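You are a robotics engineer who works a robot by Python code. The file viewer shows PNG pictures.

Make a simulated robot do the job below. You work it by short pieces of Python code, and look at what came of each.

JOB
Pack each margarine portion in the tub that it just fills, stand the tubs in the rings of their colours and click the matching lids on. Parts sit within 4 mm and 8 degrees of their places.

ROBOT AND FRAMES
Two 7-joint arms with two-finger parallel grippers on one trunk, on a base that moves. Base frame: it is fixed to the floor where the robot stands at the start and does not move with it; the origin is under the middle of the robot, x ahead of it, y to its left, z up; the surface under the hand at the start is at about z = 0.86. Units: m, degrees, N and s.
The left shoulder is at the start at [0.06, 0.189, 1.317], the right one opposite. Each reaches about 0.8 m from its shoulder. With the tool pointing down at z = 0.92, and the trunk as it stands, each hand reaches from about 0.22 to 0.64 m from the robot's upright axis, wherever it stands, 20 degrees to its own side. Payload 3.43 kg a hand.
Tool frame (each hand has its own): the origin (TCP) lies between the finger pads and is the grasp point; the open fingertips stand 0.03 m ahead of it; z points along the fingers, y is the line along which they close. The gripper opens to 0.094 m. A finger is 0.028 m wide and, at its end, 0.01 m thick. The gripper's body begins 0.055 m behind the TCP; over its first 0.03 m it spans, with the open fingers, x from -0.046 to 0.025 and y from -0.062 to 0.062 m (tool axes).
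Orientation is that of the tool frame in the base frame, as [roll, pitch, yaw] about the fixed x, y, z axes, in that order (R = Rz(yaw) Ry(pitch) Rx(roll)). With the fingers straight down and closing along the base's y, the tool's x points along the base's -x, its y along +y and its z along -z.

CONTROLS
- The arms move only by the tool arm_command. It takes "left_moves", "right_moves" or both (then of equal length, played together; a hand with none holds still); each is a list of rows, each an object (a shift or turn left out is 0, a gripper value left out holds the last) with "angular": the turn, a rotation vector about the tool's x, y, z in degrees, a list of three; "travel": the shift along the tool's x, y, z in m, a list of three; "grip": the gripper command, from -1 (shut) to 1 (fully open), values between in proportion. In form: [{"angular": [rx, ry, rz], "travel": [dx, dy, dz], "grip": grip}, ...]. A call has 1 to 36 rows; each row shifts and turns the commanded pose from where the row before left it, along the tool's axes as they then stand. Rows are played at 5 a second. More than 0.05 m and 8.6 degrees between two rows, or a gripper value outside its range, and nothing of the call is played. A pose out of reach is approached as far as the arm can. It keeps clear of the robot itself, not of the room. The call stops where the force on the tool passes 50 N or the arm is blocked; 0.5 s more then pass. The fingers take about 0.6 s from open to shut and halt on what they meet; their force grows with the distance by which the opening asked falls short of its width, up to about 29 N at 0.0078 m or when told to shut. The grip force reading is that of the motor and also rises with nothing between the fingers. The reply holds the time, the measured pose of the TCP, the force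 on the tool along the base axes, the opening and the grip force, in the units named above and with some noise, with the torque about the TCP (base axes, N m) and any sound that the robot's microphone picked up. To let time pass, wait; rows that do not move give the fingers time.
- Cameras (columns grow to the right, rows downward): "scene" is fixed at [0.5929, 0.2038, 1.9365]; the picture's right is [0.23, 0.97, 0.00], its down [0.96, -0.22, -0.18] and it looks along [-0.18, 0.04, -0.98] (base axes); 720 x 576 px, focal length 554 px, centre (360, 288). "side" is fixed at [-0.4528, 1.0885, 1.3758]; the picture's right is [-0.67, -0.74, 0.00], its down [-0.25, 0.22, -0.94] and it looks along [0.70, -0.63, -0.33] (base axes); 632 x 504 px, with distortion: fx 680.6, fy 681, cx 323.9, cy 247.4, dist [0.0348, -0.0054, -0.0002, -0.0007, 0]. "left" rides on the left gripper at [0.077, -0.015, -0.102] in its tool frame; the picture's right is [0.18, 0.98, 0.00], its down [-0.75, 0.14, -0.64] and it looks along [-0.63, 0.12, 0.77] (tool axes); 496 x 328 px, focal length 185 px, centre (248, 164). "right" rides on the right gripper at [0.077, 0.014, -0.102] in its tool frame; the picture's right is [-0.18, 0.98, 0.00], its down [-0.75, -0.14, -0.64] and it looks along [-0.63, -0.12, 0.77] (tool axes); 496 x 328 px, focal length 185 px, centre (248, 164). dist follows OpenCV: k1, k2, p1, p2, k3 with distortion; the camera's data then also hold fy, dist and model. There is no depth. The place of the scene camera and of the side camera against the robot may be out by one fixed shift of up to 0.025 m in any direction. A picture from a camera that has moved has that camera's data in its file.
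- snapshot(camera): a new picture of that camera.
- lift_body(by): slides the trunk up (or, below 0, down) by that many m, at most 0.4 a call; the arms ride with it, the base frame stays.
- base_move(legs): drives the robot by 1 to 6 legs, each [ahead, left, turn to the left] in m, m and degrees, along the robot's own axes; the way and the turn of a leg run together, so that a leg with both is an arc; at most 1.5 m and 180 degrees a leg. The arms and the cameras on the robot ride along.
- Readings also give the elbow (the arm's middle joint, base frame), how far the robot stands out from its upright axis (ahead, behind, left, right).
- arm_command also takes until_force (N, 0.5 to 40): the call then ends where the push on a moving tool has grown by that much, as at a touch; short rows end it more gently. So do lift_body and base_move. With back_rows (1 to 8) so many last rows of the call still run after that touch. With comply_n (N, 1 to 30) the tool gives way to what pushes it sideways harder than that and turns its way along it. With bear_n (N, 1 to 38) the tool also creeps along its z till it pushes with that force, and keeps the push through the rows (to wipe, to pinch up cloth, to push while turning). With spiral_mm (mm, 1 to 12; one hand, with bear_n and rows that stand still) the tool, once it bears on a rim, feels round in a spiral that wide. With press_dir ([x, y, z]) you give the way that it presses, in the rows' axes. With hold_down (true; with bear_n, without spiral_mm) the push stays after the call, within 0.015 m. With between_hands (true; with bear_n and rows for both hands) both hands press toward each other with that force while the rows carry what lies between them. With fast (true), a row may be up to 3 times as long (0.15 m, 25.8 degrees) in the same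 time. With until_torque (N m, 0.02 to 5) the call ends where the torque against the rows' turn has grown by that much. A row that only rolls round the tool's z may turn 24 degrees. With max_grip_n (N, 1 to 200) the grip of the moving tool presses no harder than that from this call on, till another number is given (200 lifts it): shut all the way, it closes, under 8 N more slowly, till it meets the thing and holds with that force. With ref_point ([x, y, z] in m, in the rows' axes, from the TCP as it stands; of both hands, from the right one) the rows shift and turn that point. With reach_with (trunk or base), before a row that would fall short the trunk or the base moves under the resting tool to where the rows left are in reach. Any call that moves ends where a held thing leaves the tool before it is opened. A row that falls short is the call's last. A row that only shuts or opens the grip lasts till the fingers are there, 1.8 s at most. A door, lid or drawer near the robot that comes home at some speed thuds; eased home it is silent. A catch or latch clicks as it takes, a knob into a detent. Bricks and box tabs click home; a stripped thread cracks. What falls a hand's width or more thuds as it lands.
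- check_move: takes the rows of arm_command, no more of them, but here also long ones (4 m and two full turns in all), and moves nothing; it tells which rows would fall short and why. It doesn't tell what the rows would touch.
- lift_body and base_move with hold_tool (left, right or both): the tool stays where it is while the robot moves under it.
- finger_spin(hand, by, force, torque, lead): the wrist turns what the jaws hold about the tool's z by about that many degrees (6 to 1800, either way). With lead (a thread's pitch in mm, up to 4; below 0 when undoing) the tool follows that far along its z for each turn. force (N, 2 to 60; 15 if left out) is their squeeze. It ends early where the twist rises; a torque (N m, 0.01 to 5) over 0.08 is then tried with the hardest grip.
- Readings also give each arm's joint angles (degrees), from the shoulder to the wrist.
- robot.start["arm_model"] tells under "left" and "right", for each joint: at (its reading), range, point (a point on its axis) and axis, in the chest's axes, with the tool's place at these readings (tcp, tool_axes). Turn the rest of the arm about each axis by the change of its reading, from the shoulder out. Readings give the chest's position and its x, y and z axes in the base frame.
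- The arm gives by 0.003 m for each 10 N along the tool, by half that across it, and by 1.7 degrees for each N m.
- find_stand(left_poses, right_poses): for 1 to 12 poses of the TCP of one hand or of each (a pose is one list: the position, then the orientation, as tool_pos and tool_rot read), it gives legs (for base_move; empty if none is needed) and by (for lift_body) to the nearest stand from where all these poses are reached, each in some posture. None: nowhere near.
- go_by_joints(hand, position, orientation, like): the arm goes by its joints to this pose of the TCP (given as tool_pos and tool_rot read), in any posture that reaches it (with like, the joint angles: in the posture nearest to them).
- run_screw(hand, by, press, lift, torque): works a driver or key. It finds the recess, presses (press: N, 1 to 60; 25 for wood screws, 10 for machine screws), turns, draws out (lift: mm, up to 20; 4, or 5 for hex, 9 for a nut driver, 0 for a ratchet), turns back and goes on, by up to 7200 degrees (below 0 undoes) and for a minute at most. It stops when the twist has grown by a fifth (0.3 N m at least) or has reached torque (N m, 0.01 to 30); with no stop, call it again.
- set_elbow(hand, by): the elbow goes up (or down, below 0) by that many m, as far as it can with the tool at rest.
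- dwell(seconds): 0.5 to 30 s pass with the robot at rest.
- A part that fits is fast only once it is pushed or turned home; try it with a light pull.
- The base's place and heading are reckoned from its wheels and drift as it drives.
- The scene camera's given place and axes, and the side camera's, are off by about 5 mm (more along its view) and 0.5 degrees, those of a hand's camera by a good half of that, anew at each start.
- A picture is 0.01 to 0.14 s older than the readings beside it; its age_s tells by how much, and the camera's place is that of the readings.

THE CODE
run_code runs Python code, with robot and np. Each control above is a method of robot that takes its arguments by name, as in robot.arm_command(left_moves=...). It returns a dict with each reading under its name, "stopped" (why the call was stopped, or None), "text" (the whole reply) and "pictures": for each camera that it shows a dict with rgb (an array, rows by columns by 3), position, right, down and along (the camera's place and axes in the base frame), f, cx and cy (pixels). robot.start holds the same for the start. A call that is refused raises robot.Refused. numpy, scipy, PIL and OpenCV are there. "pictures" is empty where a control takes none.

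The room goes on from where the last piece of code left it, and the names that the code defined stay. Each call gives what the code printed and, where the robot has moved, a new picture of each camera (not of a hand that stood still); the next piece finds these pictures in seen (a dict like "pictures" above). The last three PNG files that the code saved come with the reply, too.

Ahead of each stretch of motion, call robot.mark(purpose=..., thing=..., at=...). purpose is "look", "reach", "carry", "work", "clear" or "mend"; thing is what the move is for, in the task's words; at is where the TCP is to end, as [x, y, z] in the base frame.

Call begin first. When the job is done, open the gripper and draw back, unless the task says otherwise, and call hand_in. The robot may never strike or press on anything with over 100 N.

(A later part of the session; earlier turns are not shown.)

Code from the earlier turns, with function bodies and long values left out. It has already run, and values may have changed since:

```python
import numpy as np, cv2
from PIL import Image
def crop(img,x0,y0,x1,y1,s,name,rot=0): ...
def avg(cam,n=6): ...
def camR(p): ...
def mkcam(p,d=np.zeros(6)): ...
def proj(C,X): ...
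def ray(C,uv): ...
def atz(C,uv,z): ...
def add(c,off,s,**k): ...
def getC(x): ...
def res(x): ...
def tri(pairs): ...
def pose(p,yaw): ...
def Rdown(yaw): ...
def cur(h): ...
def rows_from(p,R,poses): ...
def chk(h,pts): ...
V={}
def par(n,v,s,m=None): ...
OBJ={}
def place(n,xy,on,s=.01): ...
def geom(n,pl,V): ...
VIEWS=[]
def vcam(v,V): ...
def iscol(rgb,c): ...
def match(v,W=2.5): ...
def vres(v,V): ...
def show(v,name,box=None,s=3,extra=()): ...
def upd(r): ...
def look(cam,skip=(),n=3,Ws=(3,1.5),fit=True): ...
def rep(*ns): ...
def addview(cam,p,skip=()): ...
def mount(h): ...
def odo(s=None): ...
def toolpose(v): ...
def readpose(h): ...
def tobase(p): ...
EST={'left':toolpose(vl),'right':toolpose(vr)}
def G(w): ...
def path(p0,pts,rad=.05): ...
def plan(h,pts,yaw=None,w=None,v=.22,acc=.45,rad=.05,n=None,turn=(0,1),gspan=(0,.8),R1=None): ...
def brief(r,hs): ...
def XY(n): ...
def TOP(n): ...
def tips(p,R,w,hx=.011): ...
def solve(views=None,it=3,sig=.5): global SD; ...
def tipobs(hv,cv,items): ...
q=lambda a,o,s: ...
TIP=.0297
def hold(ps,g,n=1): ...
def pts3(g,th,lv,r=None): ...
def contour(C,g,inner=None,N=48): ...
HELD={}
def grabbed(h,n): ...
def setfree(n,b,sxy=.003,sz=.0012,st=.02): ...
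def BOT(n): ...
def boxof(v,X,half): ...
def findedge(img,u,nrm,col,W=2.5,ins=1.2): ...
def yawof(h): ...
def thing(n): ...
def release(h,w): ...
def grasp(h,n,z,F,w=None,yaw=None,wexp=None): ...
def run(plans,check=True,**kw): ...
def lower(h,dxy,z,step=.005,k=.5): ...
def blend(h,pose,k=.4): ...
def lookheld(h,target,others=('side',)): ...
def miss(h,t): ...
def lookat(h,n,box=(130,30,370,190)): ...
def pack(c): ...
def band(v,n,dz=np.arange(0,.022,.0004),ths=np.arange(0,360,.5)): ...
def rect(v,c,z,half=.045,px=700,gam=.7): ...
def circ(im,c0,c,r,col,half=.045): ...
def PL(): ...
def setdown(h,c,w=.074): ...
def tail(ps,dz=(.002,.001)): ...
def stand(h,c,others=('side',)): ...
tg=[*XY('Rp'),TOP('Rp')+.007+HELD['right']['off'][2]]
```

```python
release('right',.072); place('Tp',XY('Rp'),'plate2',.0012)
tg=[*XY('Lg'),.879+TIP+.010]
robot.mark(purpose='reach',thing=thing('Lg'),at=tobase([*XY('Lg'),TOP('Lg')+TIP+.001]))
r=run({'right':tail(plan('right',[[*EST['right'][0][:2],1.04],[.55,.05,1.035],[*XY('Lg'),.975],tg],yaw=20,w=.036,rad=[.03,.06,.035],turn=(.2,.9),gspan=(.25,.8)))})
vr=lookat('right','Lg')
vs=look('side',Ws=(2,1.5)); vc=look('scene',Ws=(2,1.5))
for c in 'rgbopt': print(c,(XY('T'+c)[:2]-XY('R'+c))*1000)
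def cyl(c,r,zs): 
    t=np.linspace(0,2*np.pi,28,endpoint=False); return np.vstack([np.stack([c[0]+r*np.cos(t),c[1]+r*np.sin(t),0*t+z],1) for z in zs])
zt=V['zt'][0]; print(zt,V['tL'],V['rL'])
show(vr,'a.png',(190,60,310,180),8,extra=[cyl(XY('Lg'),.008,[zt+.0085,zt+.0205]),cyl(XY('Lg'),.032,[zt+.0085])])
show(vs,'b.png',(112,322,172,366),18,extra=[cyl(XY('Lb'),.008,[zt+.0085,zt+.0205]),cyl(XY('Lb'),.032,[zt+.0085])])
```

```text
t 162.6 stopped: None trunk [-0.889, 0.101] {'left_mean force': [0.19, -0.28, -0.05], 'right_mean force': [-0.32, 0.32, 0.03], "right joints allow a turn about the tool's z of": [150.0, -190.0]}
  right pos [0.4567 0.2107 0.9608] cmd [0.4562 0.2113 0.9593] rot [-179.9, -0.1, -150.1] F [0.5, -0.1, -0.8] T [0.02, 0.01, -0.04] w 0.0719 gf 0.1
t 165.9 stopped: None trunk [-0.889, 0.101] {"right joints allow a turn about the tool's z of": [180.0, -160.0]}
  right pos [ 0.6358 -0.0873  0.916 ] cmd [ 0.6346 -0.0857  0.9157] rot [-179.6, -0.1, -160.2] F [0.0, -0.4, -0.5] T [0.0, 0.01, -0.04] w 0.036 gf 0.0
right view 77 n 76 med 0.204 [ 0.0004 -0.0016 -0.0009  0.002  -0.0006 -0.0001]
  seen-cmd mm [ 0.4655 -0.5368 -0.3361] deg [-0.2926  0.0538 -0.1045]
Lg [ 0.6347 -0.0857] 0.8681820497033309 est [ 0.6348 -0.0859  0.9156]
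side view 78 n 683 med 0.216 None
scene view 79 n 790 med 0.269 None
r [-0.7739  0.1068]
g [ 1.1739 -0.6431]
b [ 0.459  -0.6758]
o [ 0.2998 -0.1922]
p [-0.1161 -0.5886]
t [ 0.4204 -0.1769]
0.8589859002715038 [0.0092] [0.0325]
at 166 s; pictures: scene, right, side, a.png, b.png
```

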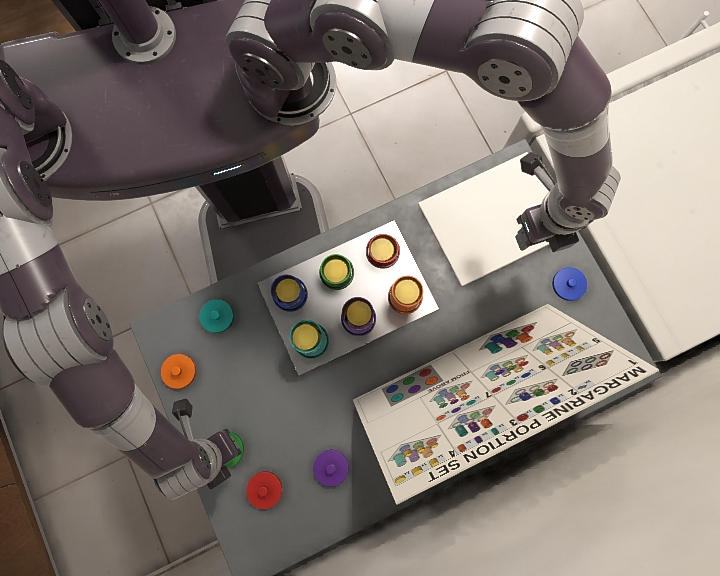

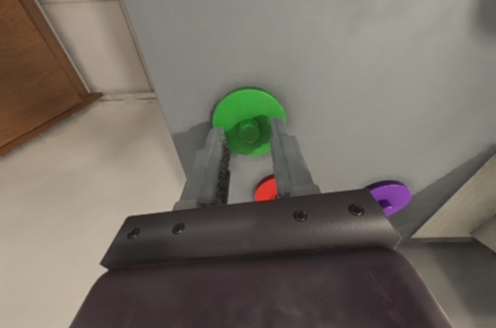

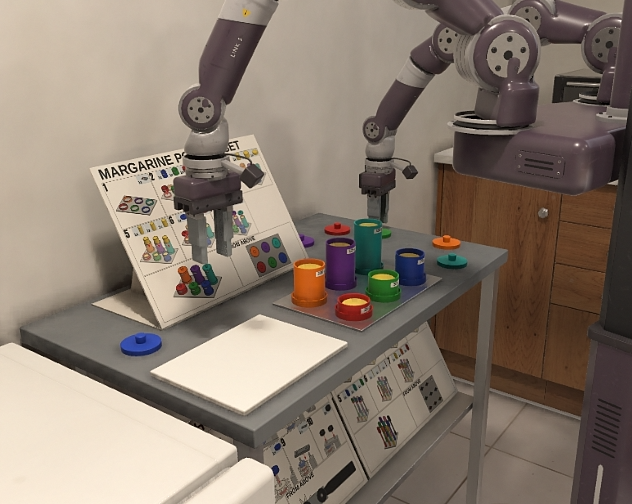

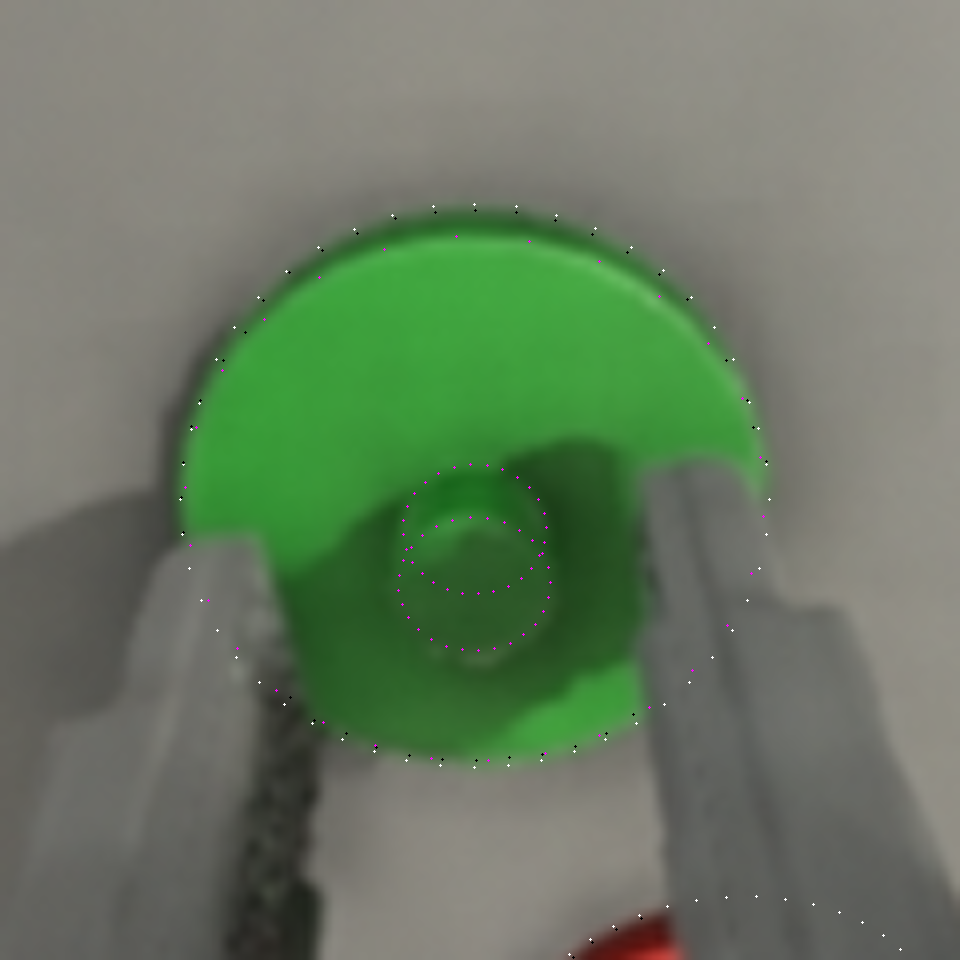

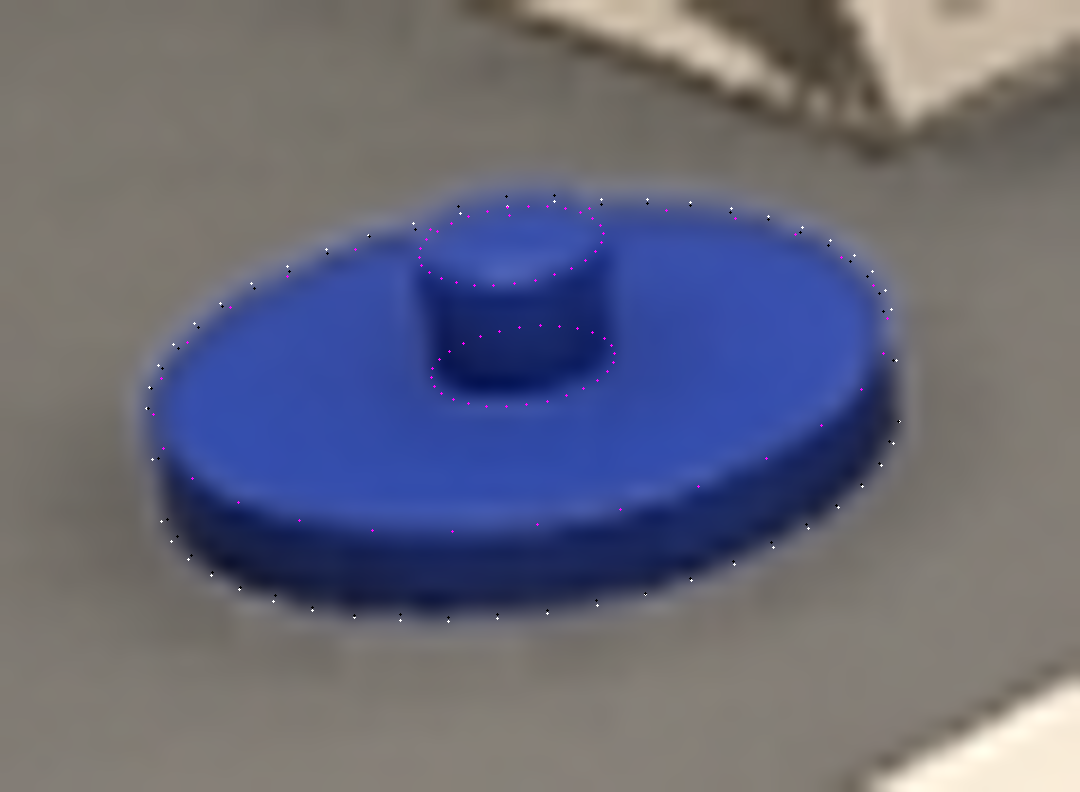

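```python
grasp('right','Lg',TOP('Lg')+TIP+.001,25,w=.030,yaw=20,wexp=.016)
tg=[*XY('Tg'),TOP('Tg')+.008+HELD['right']['off'][2]]
robot.mark(purpose='carry',thing=thing('Lg'),at=tobase([*XY('Tg'),TOP('Tg')+HELD['right']['off'][2]-.003]))
r=run({'right':tail(plan('right',[[.63,-.08,1.03],[*XY('Tg'),1.03],tg],yaw=25,rad=[.09,.05],acc=.3))})
vv=lookheld('right','Tg')
```

```text
t 167.8 stopped: None trunk [-0.889, 0.101] {"right joints allow a turn about the tool's z of": [180.0, -160.0]}
  right pos [ 0.6354 -0.0862  0.8989] cmd [ 0.6347 -0.0856  0.8989] rot [179.9, -0.1, -160.2] F [-0.2, -0.3, -1.4] T [-0.02, 0.03, 0.0] w 0.0158 gf 22.5
t 171.7 stopped: None trunk [-0.889, 0.101] {"right joints allow a turn about the tool's z of": [130.0, -200.0]}
  right pos [0.3607 0.191  0.9516] cmd [0.3589 0.1907 0.951 ] rot [180.0, -0.1, -155.0] F [-1.0, -0.2, -0.5] T [0.03, -0.01, 0.03] w 0.0158 gf 22.6
tool [0.3604 0.1916 0.9515] [ 179.9098   -0.1157 -154.9028] off was [-0.     -0.      0.0399] now [-0.0008 -0.0001  0.04  ] tilt [-0.9857 -0.2073] sd [0.0004 0.0003 0.0133 0.0114]
held-target mm [2.2385 1.2189] gap 0.005392359743319086 [('right', [('Lg', 22)]), ('side', [('Tg', 41), ('Lg', 28)])]
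  seen-cmd mm [1.5056 0.8355 0.501 ] deg [0.0328 0.143  0.0971]
at 172 s; pictures: scene, right, side, a.png
```

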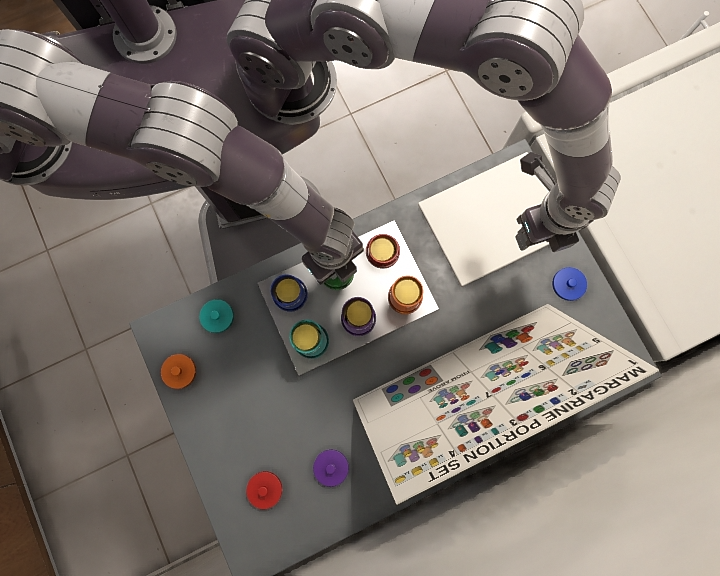

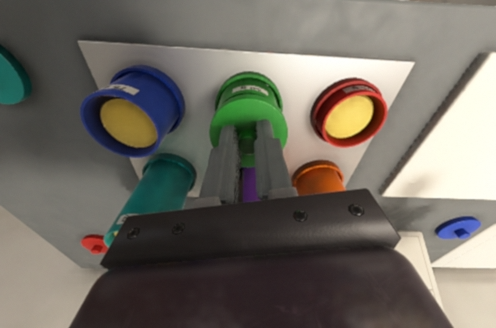

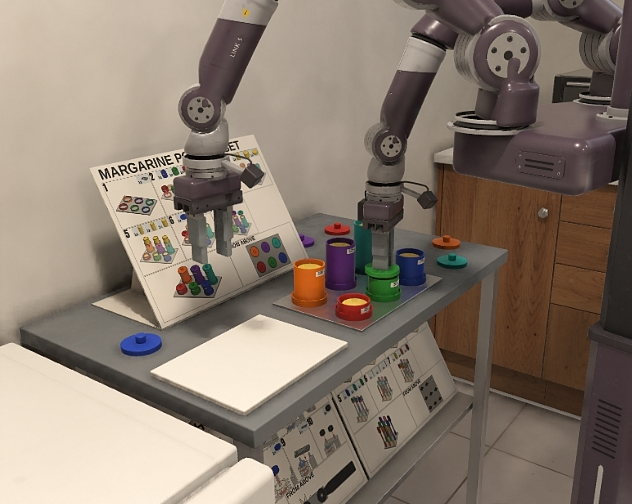

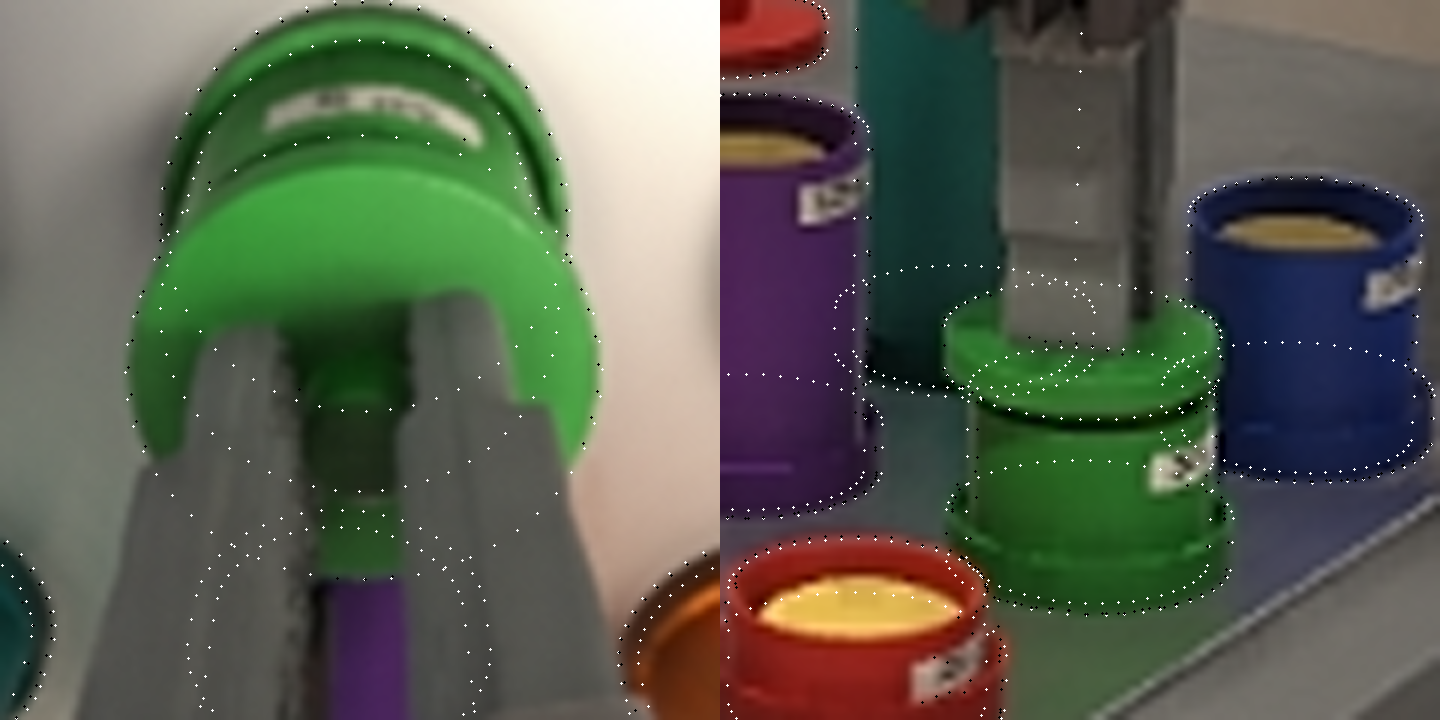

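```python
def seat(h,c,d=None,F=6):
    p,R=EST[h]; z=TOP('T'+c)+HELD[h]['off'][2]; d=miss(h,'T'+c) if d is None else np.array(d); print('shift',d,'rim-level z',z)
    ps=lower(h,d,z-.009,step=.0022); ps=[(ps[0][0]+[0,0,.001],ps[0][1],None)]+ps; a,R1,_=ps[-1]
    r=run({h:ps},until_force=F)
    if r['stopped']: EST[h]=(np.r_[a[:2],EST[h][0][2]-.0007],R1)
    return r
r=seat('right','g',(-.0019,-.0009))
vv=lookheld('right','Tg')
```

```text
shift [-0.0019 -0.0009] rim-level z 0.9460896813374916
t 174.1 stopped: stopped in row 8 (right hand): the force on the tool changed by as much as was asked; the commanded pose now lies on the row's line, as far along as the tool got trunk [-0.889, 0.101] {"right joints allow a turn about the tool's z of": [130.0, -200.0], 'heard': 'snap', 'stopped in row 8 (right hand)': "the force on the tool changed by as much as was asked; the commanded pose now lies on the row's line, as far along as the tool got"}
  right pos [0.3577 0.1908 0.9408] cmd [0.3577 0.1908 0.9408] rot [180.0, -0.1, -155.0] F [-0.4, 0.3, -0.5] T [-0.03, -0.01, 0.02] w 0.0158 gf 23.0
tool [0.3572 0.1903 0.9399] [ 179.9474   -0.1571 -154.9092] off was [-0.0008 -0.0001  0.04  ] now [-0.0009 -0.0001  0.0394] tilt [-0.4938 -0.0139] sd [0.0004 0.0003 0.0101 0.012 ]
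held-target mm [-0.9599 -0.1022] gap -0.005586859043069992 [('right', [('Lg', 20)]), ('side', [('Tg', 38), ('Lg', 28)])]
  seen-cmd mm [-0.3673  0.1461 -0.2052] deg [-0.0255  0.136   0.0519]
at 174 s; pictures: scene, right, side, a.png
```

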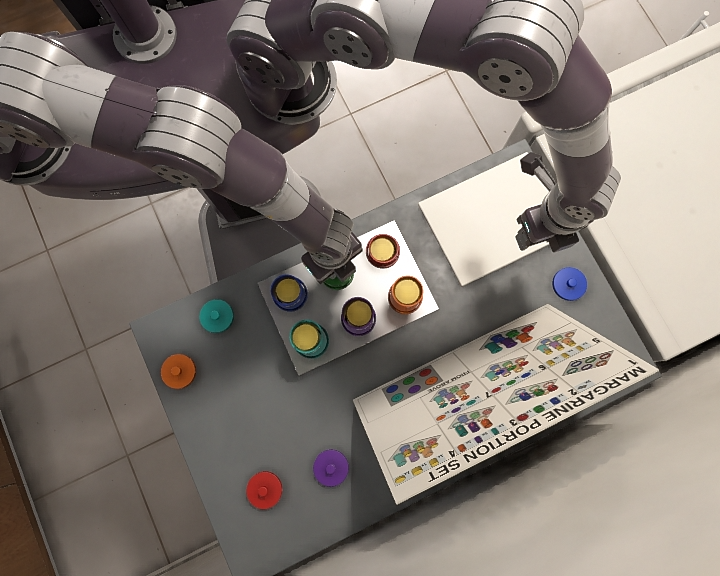

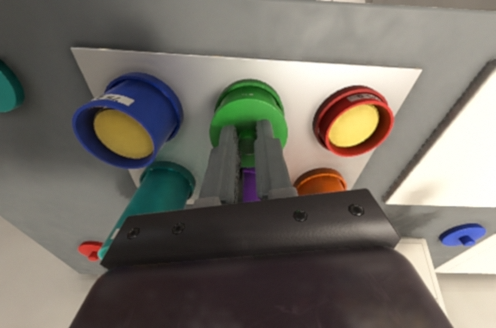

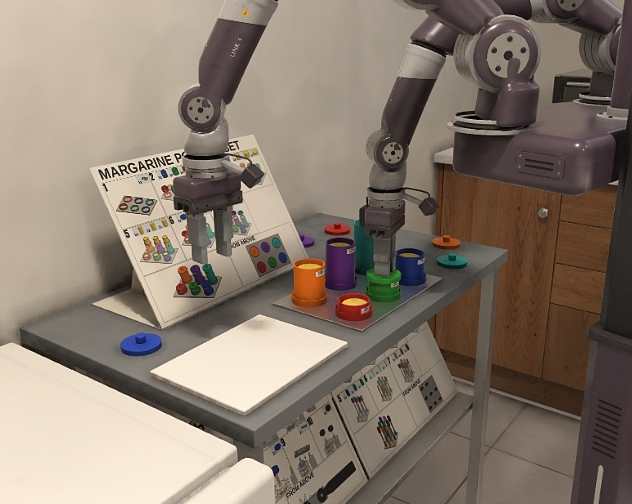

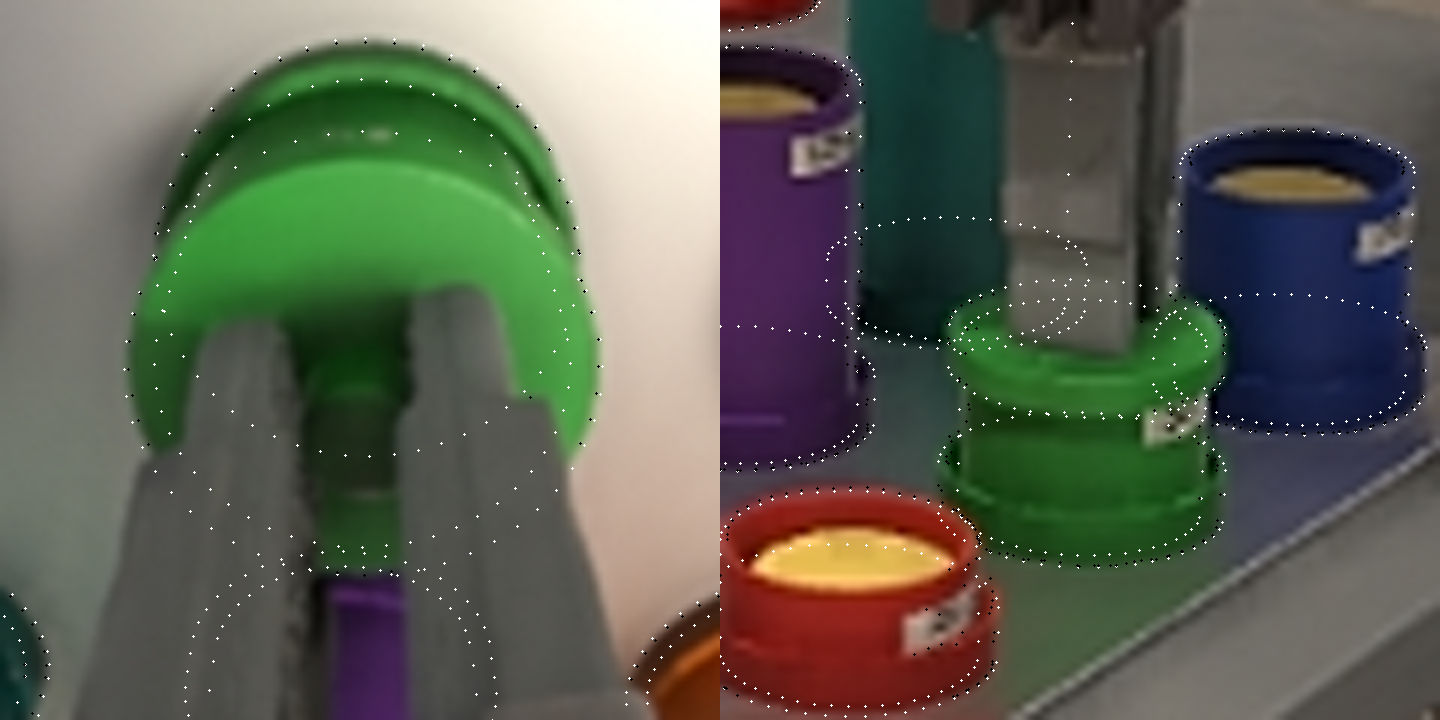

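```python
def presspull(h,c,press=.0035):
    p,R=EST[h]; robot.mark(purpose='work',thing=thing('L'+c),at=tobase(p)); global SEAT,BEFORE; SEAT=p.copy(); BEFORE=avg('side',3)
    dz=([-press*.6,-press,-press] if press else [])+[.0005,.0028,.0045,.0045,.0045]
    r=run({h:[(p+[0,0,d],R,None) for d in dz]})
    A=avg('side',3); bx=boxof(VIEWS[1],[*XY('T'+c)[:2],TOP('T'+c)-.02],40)
    ims=[cv2.resize(q['rgb'][bx[1]:bx[3],bx[0]:bx[2]],None,fx=9,fy=9,interpolation=cv2.INTER_CUBIC) for q in (BEFORE,A)]
    im=np.hstack(ims); im[::60,::4]=255; Image.fromarray(im).save('b.png'); return r
r=presspull('right','g')
```

```text
t 175.8 stopped: None trunk [-0.889, 0.101] {'left_mean force': [-0.07, 0.0, 0.17], 'right_mean force': [-0.75, 0.13, -1.19], "right joints allow a turn about the tool's z of": [130.0, -200.0]}
  right pos [0.3594 0.1896 0.9449] cmd [0.3574 0.1902 0.9445] rot [180.0, -0.2, -155.0] F [0.1, -0.1, -0.5] T [-0.05, 0.0, 0.05] w 0.0158 gf 22.5
at 176 s; pictures: scene, right, side, b.png
```

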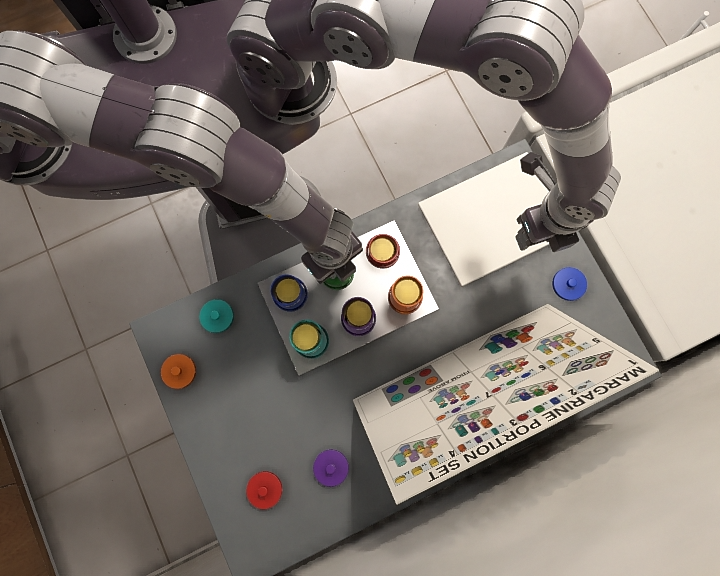

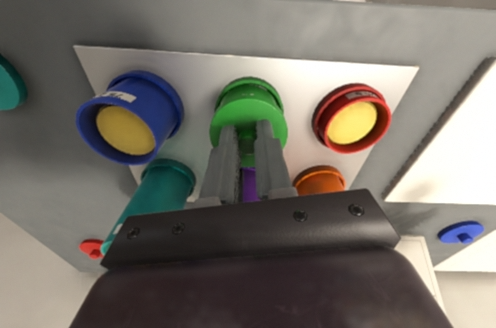

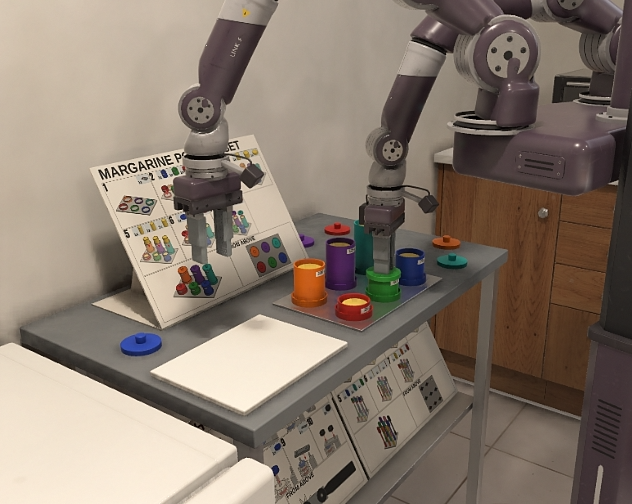

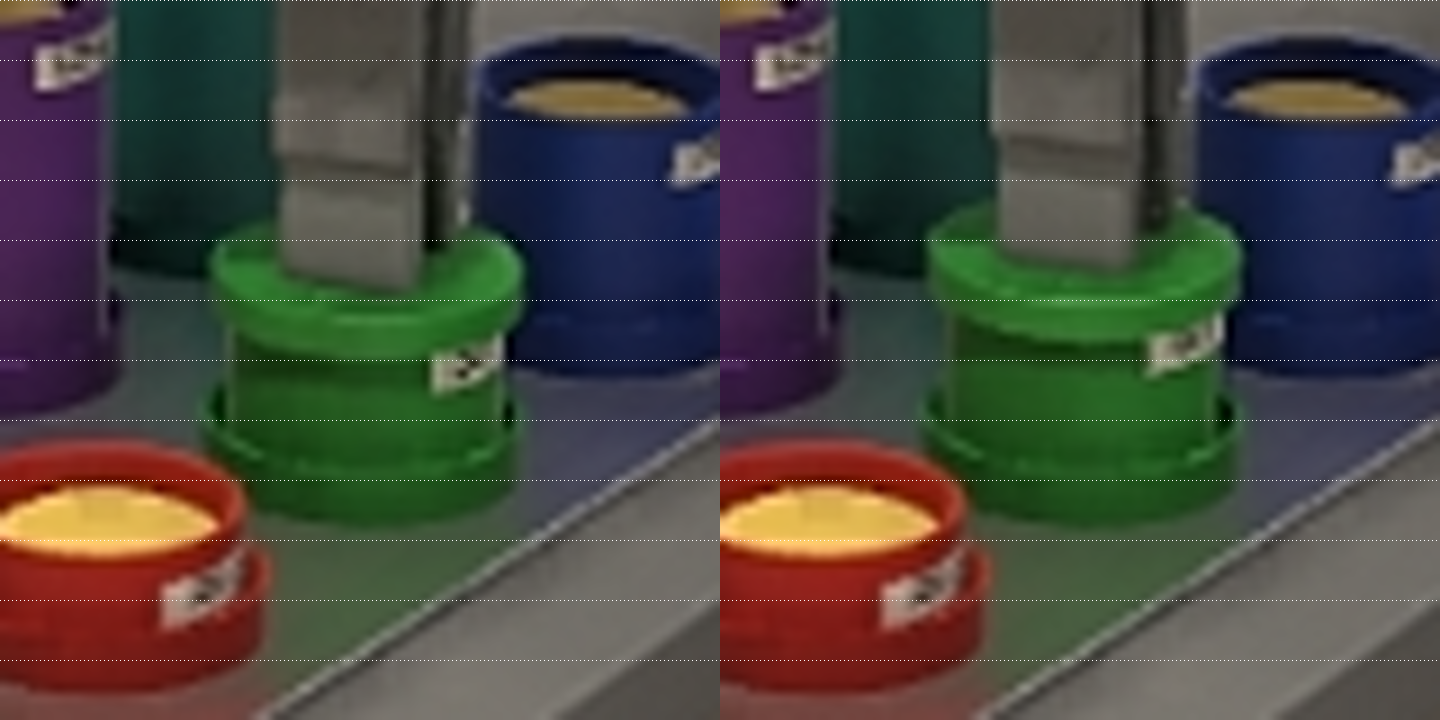

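```python
def finish(h,c,w=.034):
    p,R=EST[h]; a=np.r_[p[:2]+miss(h,'R'+c),SEAT[2]-.0006]; print('shift',a-p)
    robot.mark(purpose='work',thing=thing('L'+c),at=tobase(a))
    run({h:[(p+(a-p)*np.array([.8,.8,.45]),R,None),(a+[0,0,.0008],R,None),(a,R,None)]})
    zl=TOP('T'+c)-.0056; release(h,w); del OBJ['T'+c]; setfree('L'+c,np.r_[XY('R'+c),zl],.001,.001,.005)
finish('right','g')
tg=[*XY('Lt'),.879+TIP+.010]
robot.mark(purpose='reach',thing=thing('Lt'),at=tobase([*XY('Lt'),TOP('Lt')+TIP+.001]))
r=run({'right':tail(plan('right',[[*EST['right'][0][:2],.995],[*XY('Lt'),.99],tg],yaw=15,rad=[.035,.045],turn=(.15,.9)))})
vr=lookat('right','Lt')
```

```text
shift [-0.0004  0.0008 -0.0051]
t 176.8 stopped: None trunk [-0.889, 0.101] {"right joints allow a turn about the tool's z of": [130.0, -200.0]}
  right pos [0.3598 0.1898 0.9407] cmd [0.3571 0.1911 0.9394] rot [180.0, -0.1, -155.0] F [-0.1, 0.4, -0.6] T [-0.02, 0.01, 0.02] w 0.0158 gf 22.5
t 177.5 stopped: None trunk [-0.889, 0.101] {'left_mean force': [0.18, -0.04, 0.05], 'right_mean force': [-0.12, -0.12, 0.23], "right joints allow a turn about the tool's z of": [130.0, -200.0]}
  right pos [0.3601 0.1894 0.941 ] cmd [0.3571 0.1911 0.9394] rot [180.0, -0.2, -155.0] F [0.5, -0.2, 0.5] T [0.01, -0.01, -0.03] w 0.034 gf 0.0
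t 180.6 stopped: None trunk [-0.889, 0.101] {"right joints allow a turn about the tool's z of": [320.0, -350.0]}
  right pos [ 0.3859 -0.0558  0.916 ] cmd [ 0.3852 -0.0548  0.9157] rot [-179.9, 0.1, -164.9] F [0.3, 0.8, 0.4] T [0.0, 0.02, -0.01] w 0.034 gf 0.0
right view 84 n 165 med 0.188 [ 0.0003  0.      0.0016 -0.0013 -0.0003  0.0012]
  seen-cmd mm [-0.0002 -0.38    0.1618] deg [ 0.0079 -0.1796  0.1325]
Lt [ 0.3852 -0.0547] 0.868209582301573 est [ 0.3852 -0.0549  0.9158]
at 181 s; pictures: scene, right, side, a.png
```

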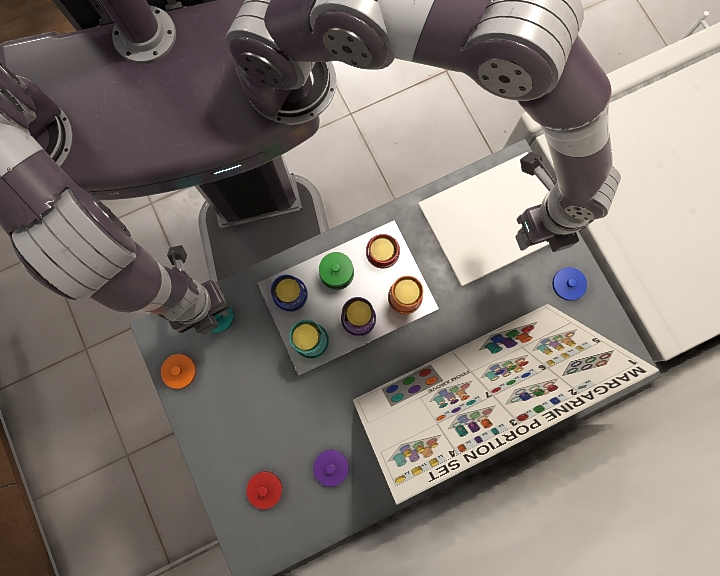

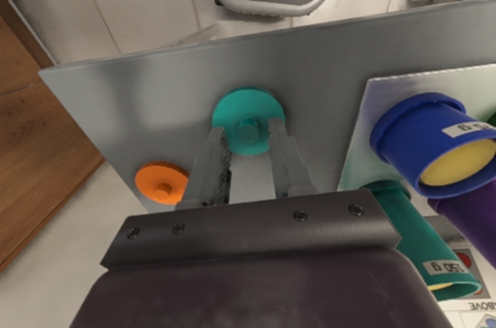

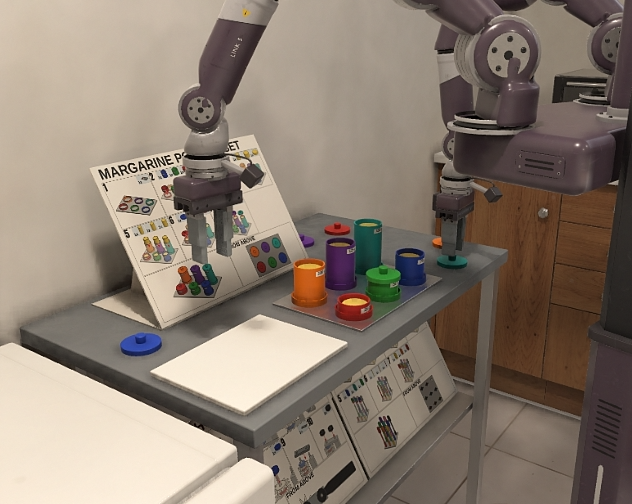

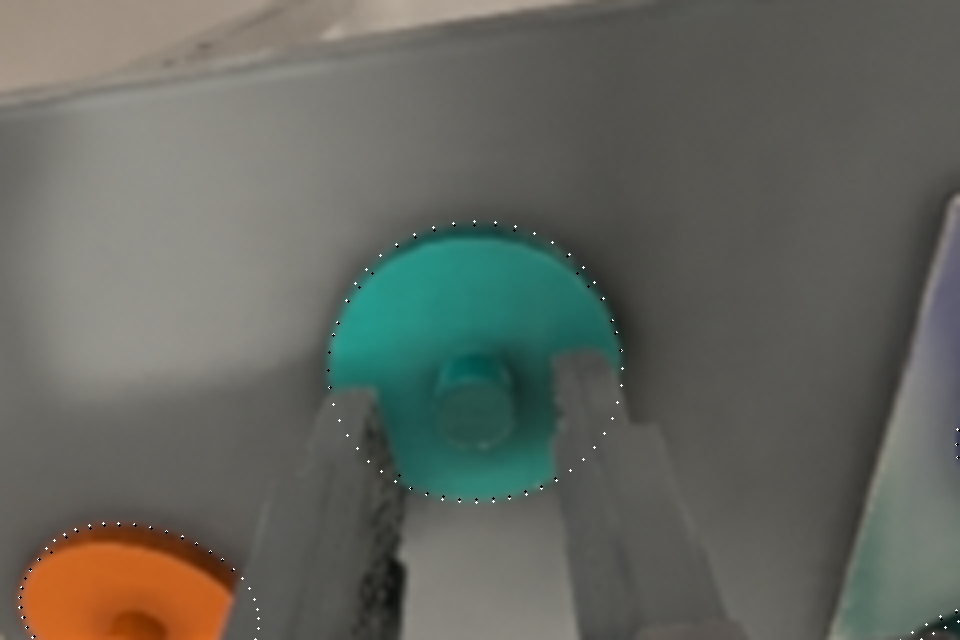

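```python
vs=look('side',Ws=(2,1.5)); vc=look('scene',Ws=(2,1.5)); print('green lid off',(XY('Lg')[:2]-XY('Rg'))*1000,BOT('Lg'))
grasp('right','Lt',TOP('Lt')+TIP+.001,25,w=.030,yaw=15,wexp=.016)
tg=[*XY('Tt'),TOP('Tt')+.008+HELD['right']['off'][2]]
robot.mark(purpose='carry',thing=thing('Lt'),at=tobase([*XY('Tt'),TOP('Tt')+HELD['right']['off'][2]-.005]))
r=run({'right':tail(plan('right',[[.395,-.052,1.045],[*XY('Tt'),1.045],tg],yaw=15,rad=[.07,.03],acc=.3))})
vv=lookheld('right','Tt')
```

```text
side view 85 n 623 med 0.184 None
scene view 86 n 709 med 0.272 None
green lid off [0.3276 0.2617] [0.3581 0.1916 0.9006]
t 182.3 stopped: None trunk [-0.889, 0.101] {"right joints allow a turn about the tool's z of": [320.0, -350.0]}
  right pos [ 0.3842 -0.0546  0.899 ] cmd [ 0.3852 -0.0547  0.8989] rot [180.0, 0.1, -165.0] F [-0.2, 0.6, 2.8] T [-0.1, 0.03, 0.03] w 0.0164 gf 22.0
t 185.4 stopped: None trunk [-0.889, 0.101] {"right joints allow a turn about the tool's z of": [140.0, -200.0]}
  right pos [0.4777 0.1124 1.0121] cmd [0.476  0.1133 1.0119] rot [-179.9, 0.0, -165.0] F [0.7, -0.5, -0.2] T [0.02, -0.02, 0.03] w 0.0164 gf 21.3
tool [0.4766 0.1129 1.0123] [ 179.9656   -0.022  -164.904 ] off was [ 0.   -0.    0.04] now [0.0001 0.0004 0.0406] tilt [-1.0501 -0.2634] sd [0.0003 0.0003 0.0109 0.0113]
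held-target mm [ 0.4982 -0.0493] gap 0.004890774053452729 [('right', [('Tt', 23), ('Lt', 31)]), ('side', [('Tt', 38), ('Lt', 28)])]
  seen-cmd mm [ 0.6122 -0.3757  0.4854] deg [0.0275 0.0302 0.096 ]
at 185 s; pictures: scene, right, side, a.png
```

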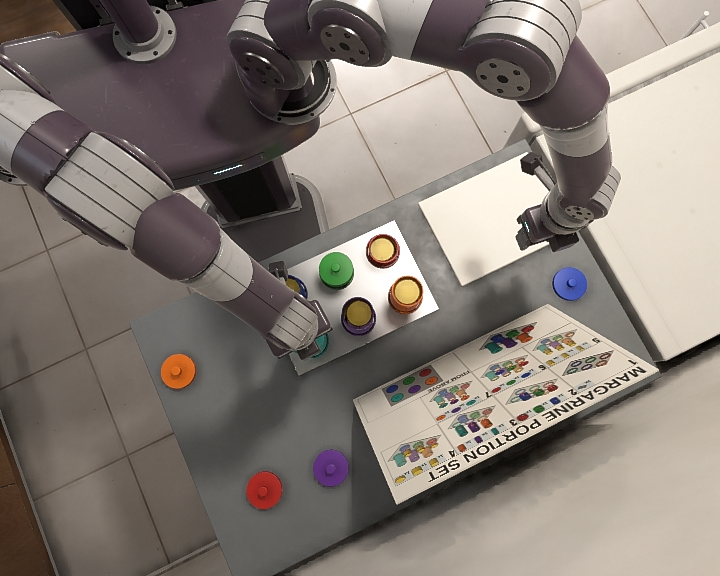

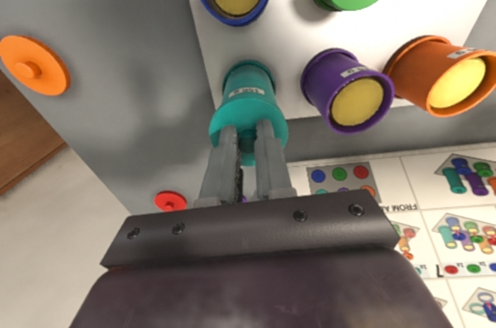

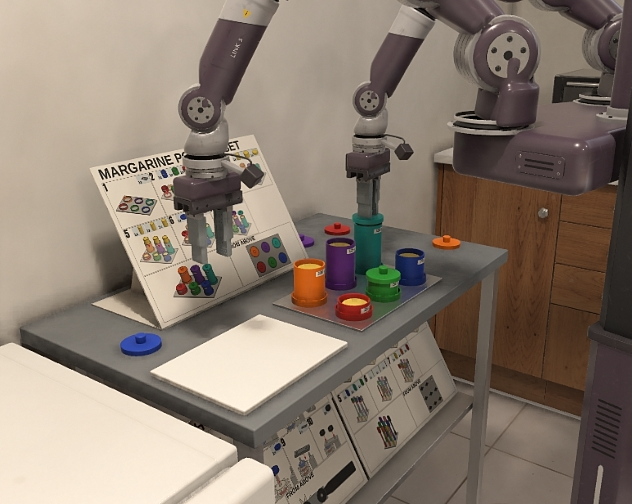

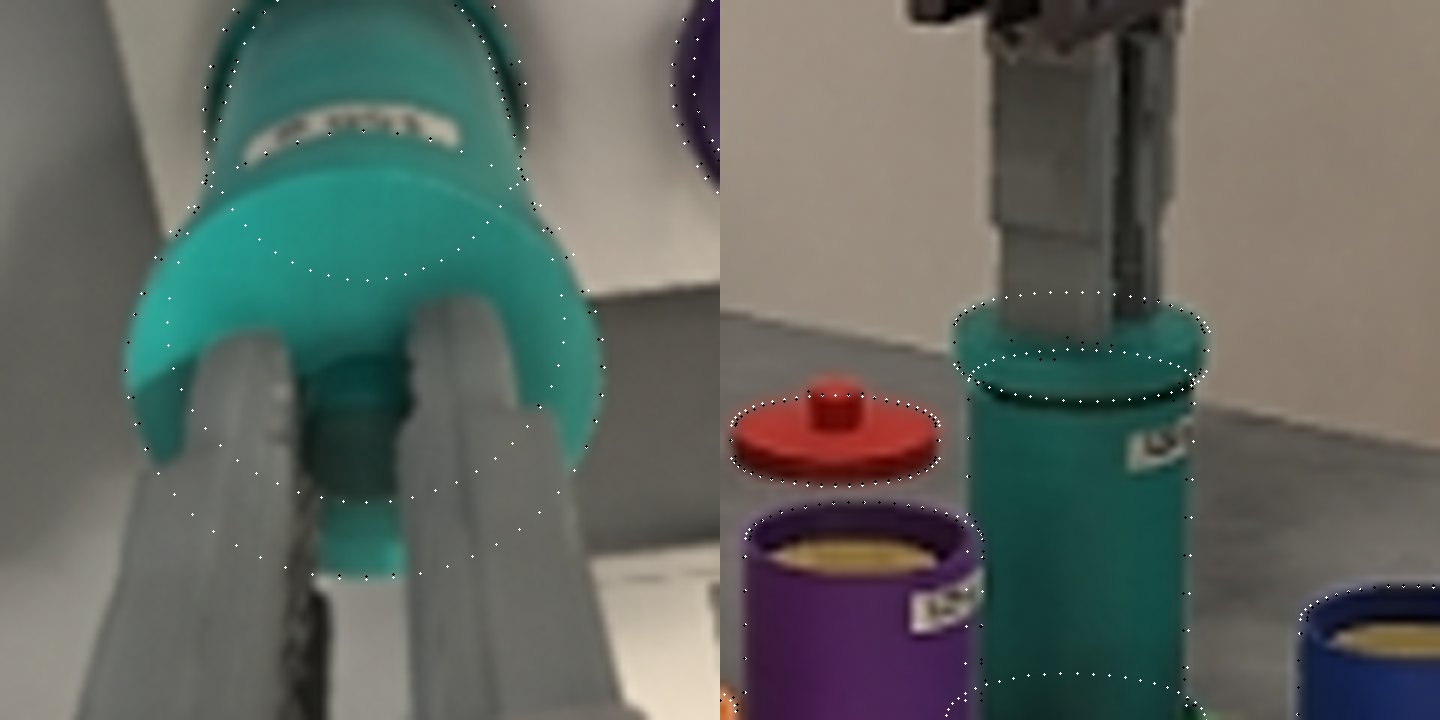

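```python
def seat(h,c,d=None,F=10):
    p,R=EST[h]; z=TOP('T'+c)+HELD[h]['off'][2]; d=miss(h,'T'+c) if d is None else np.array(d); print('shift',d,'rim-level z',z)
    ps=lower(h,d,z-.012,step=.0022); ps=[(ps[0][0]+[0,0,.001],ps[0][1],None)]+ps; a,R1,_=ps[-1]
    robot.mark(purpose='work',thing=thing('L'+c),at=tobase([*a[:2],z-.0056]))
    r=run({h:ps},until_force=F)
    if r['stopped']: EST[h]=(np.r_[a[:2],EST[h][0][2]-.0007],R1)
    return r
r=seat('right','t',(-.0003,0))
vv=lookheld('right','Tt')
if r.get('heard')=='snap' and BOT('Lt')[2]-TOP('Tt')<-.0045: r=presspull('right','t',press=0)
```

```text
shift [-0.0003  0.    ] rim-level z 1.0074565502765644
t 187.9 stopped: stopped in row 9 (right hand): the force on the tool changed by as much as was asked; the commanded pose now lies on the row's line, as far along as the tool got trunk [-0.889, 0.101] {"right joints allow a turn about the tool's z of": [140.0, -200.0], 'heard': 'snap', 'stopped in row 9 (right hand)': "the force on the tool changed by as much as was asked; the commanded pose now lies on the row's line, as far along as the tool got"}
  right pos [0.4764 0.1123 1.0017] cmd [0.4764 0.1123 1.0017] rot [180.0, 0.0, -165.0] F [-1.1, 1.0, 1.0] T [0.07, -0.04, 0.05] w 0.0164 gf 22.0
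tool [0.476  0.1131 1.0011] [ 179.9674    0.0256 -164.9178] off was [0.0001 0.0004 0.0406] now [-0.0002  0.0003  0.04  ] tilt [ 0.562 -0.444] sd [0.0003 0.0003 0.0095 0.0113]
held-target mm [0.3118 0.0638] gap -0.0057889074778094685 [('right', [('Tt', 23), ('Lt', 25)]), ('side', [('Tt', 43), ('Lt', 30)])]
  seen-cmd mm [ 0.0437 -0.0116  0.0929] deg [ 0.0327 -0.0223  0.0438]
t 189.0 stopped: None trunk [-0.889, 0.101] {'left_mean force': [0.02, -0.13, 0.31], 'right_mean force': [-0.1, 0.4, -2.52], "right joints allow a turn about the tool's z of": [140.0, -200.0]}
  right pos [0.4766 0.1114 1.0047] cmd [0.476  0.1132 1.0055] rot [179.9, 0.0, -165.0] F [0.0, -0.1, -1.9] T [0.02, 0.01, 0.03] w 0.0164 gf 22.7
at 189 s; pictures: scene, right, side, a.png, b.png
```

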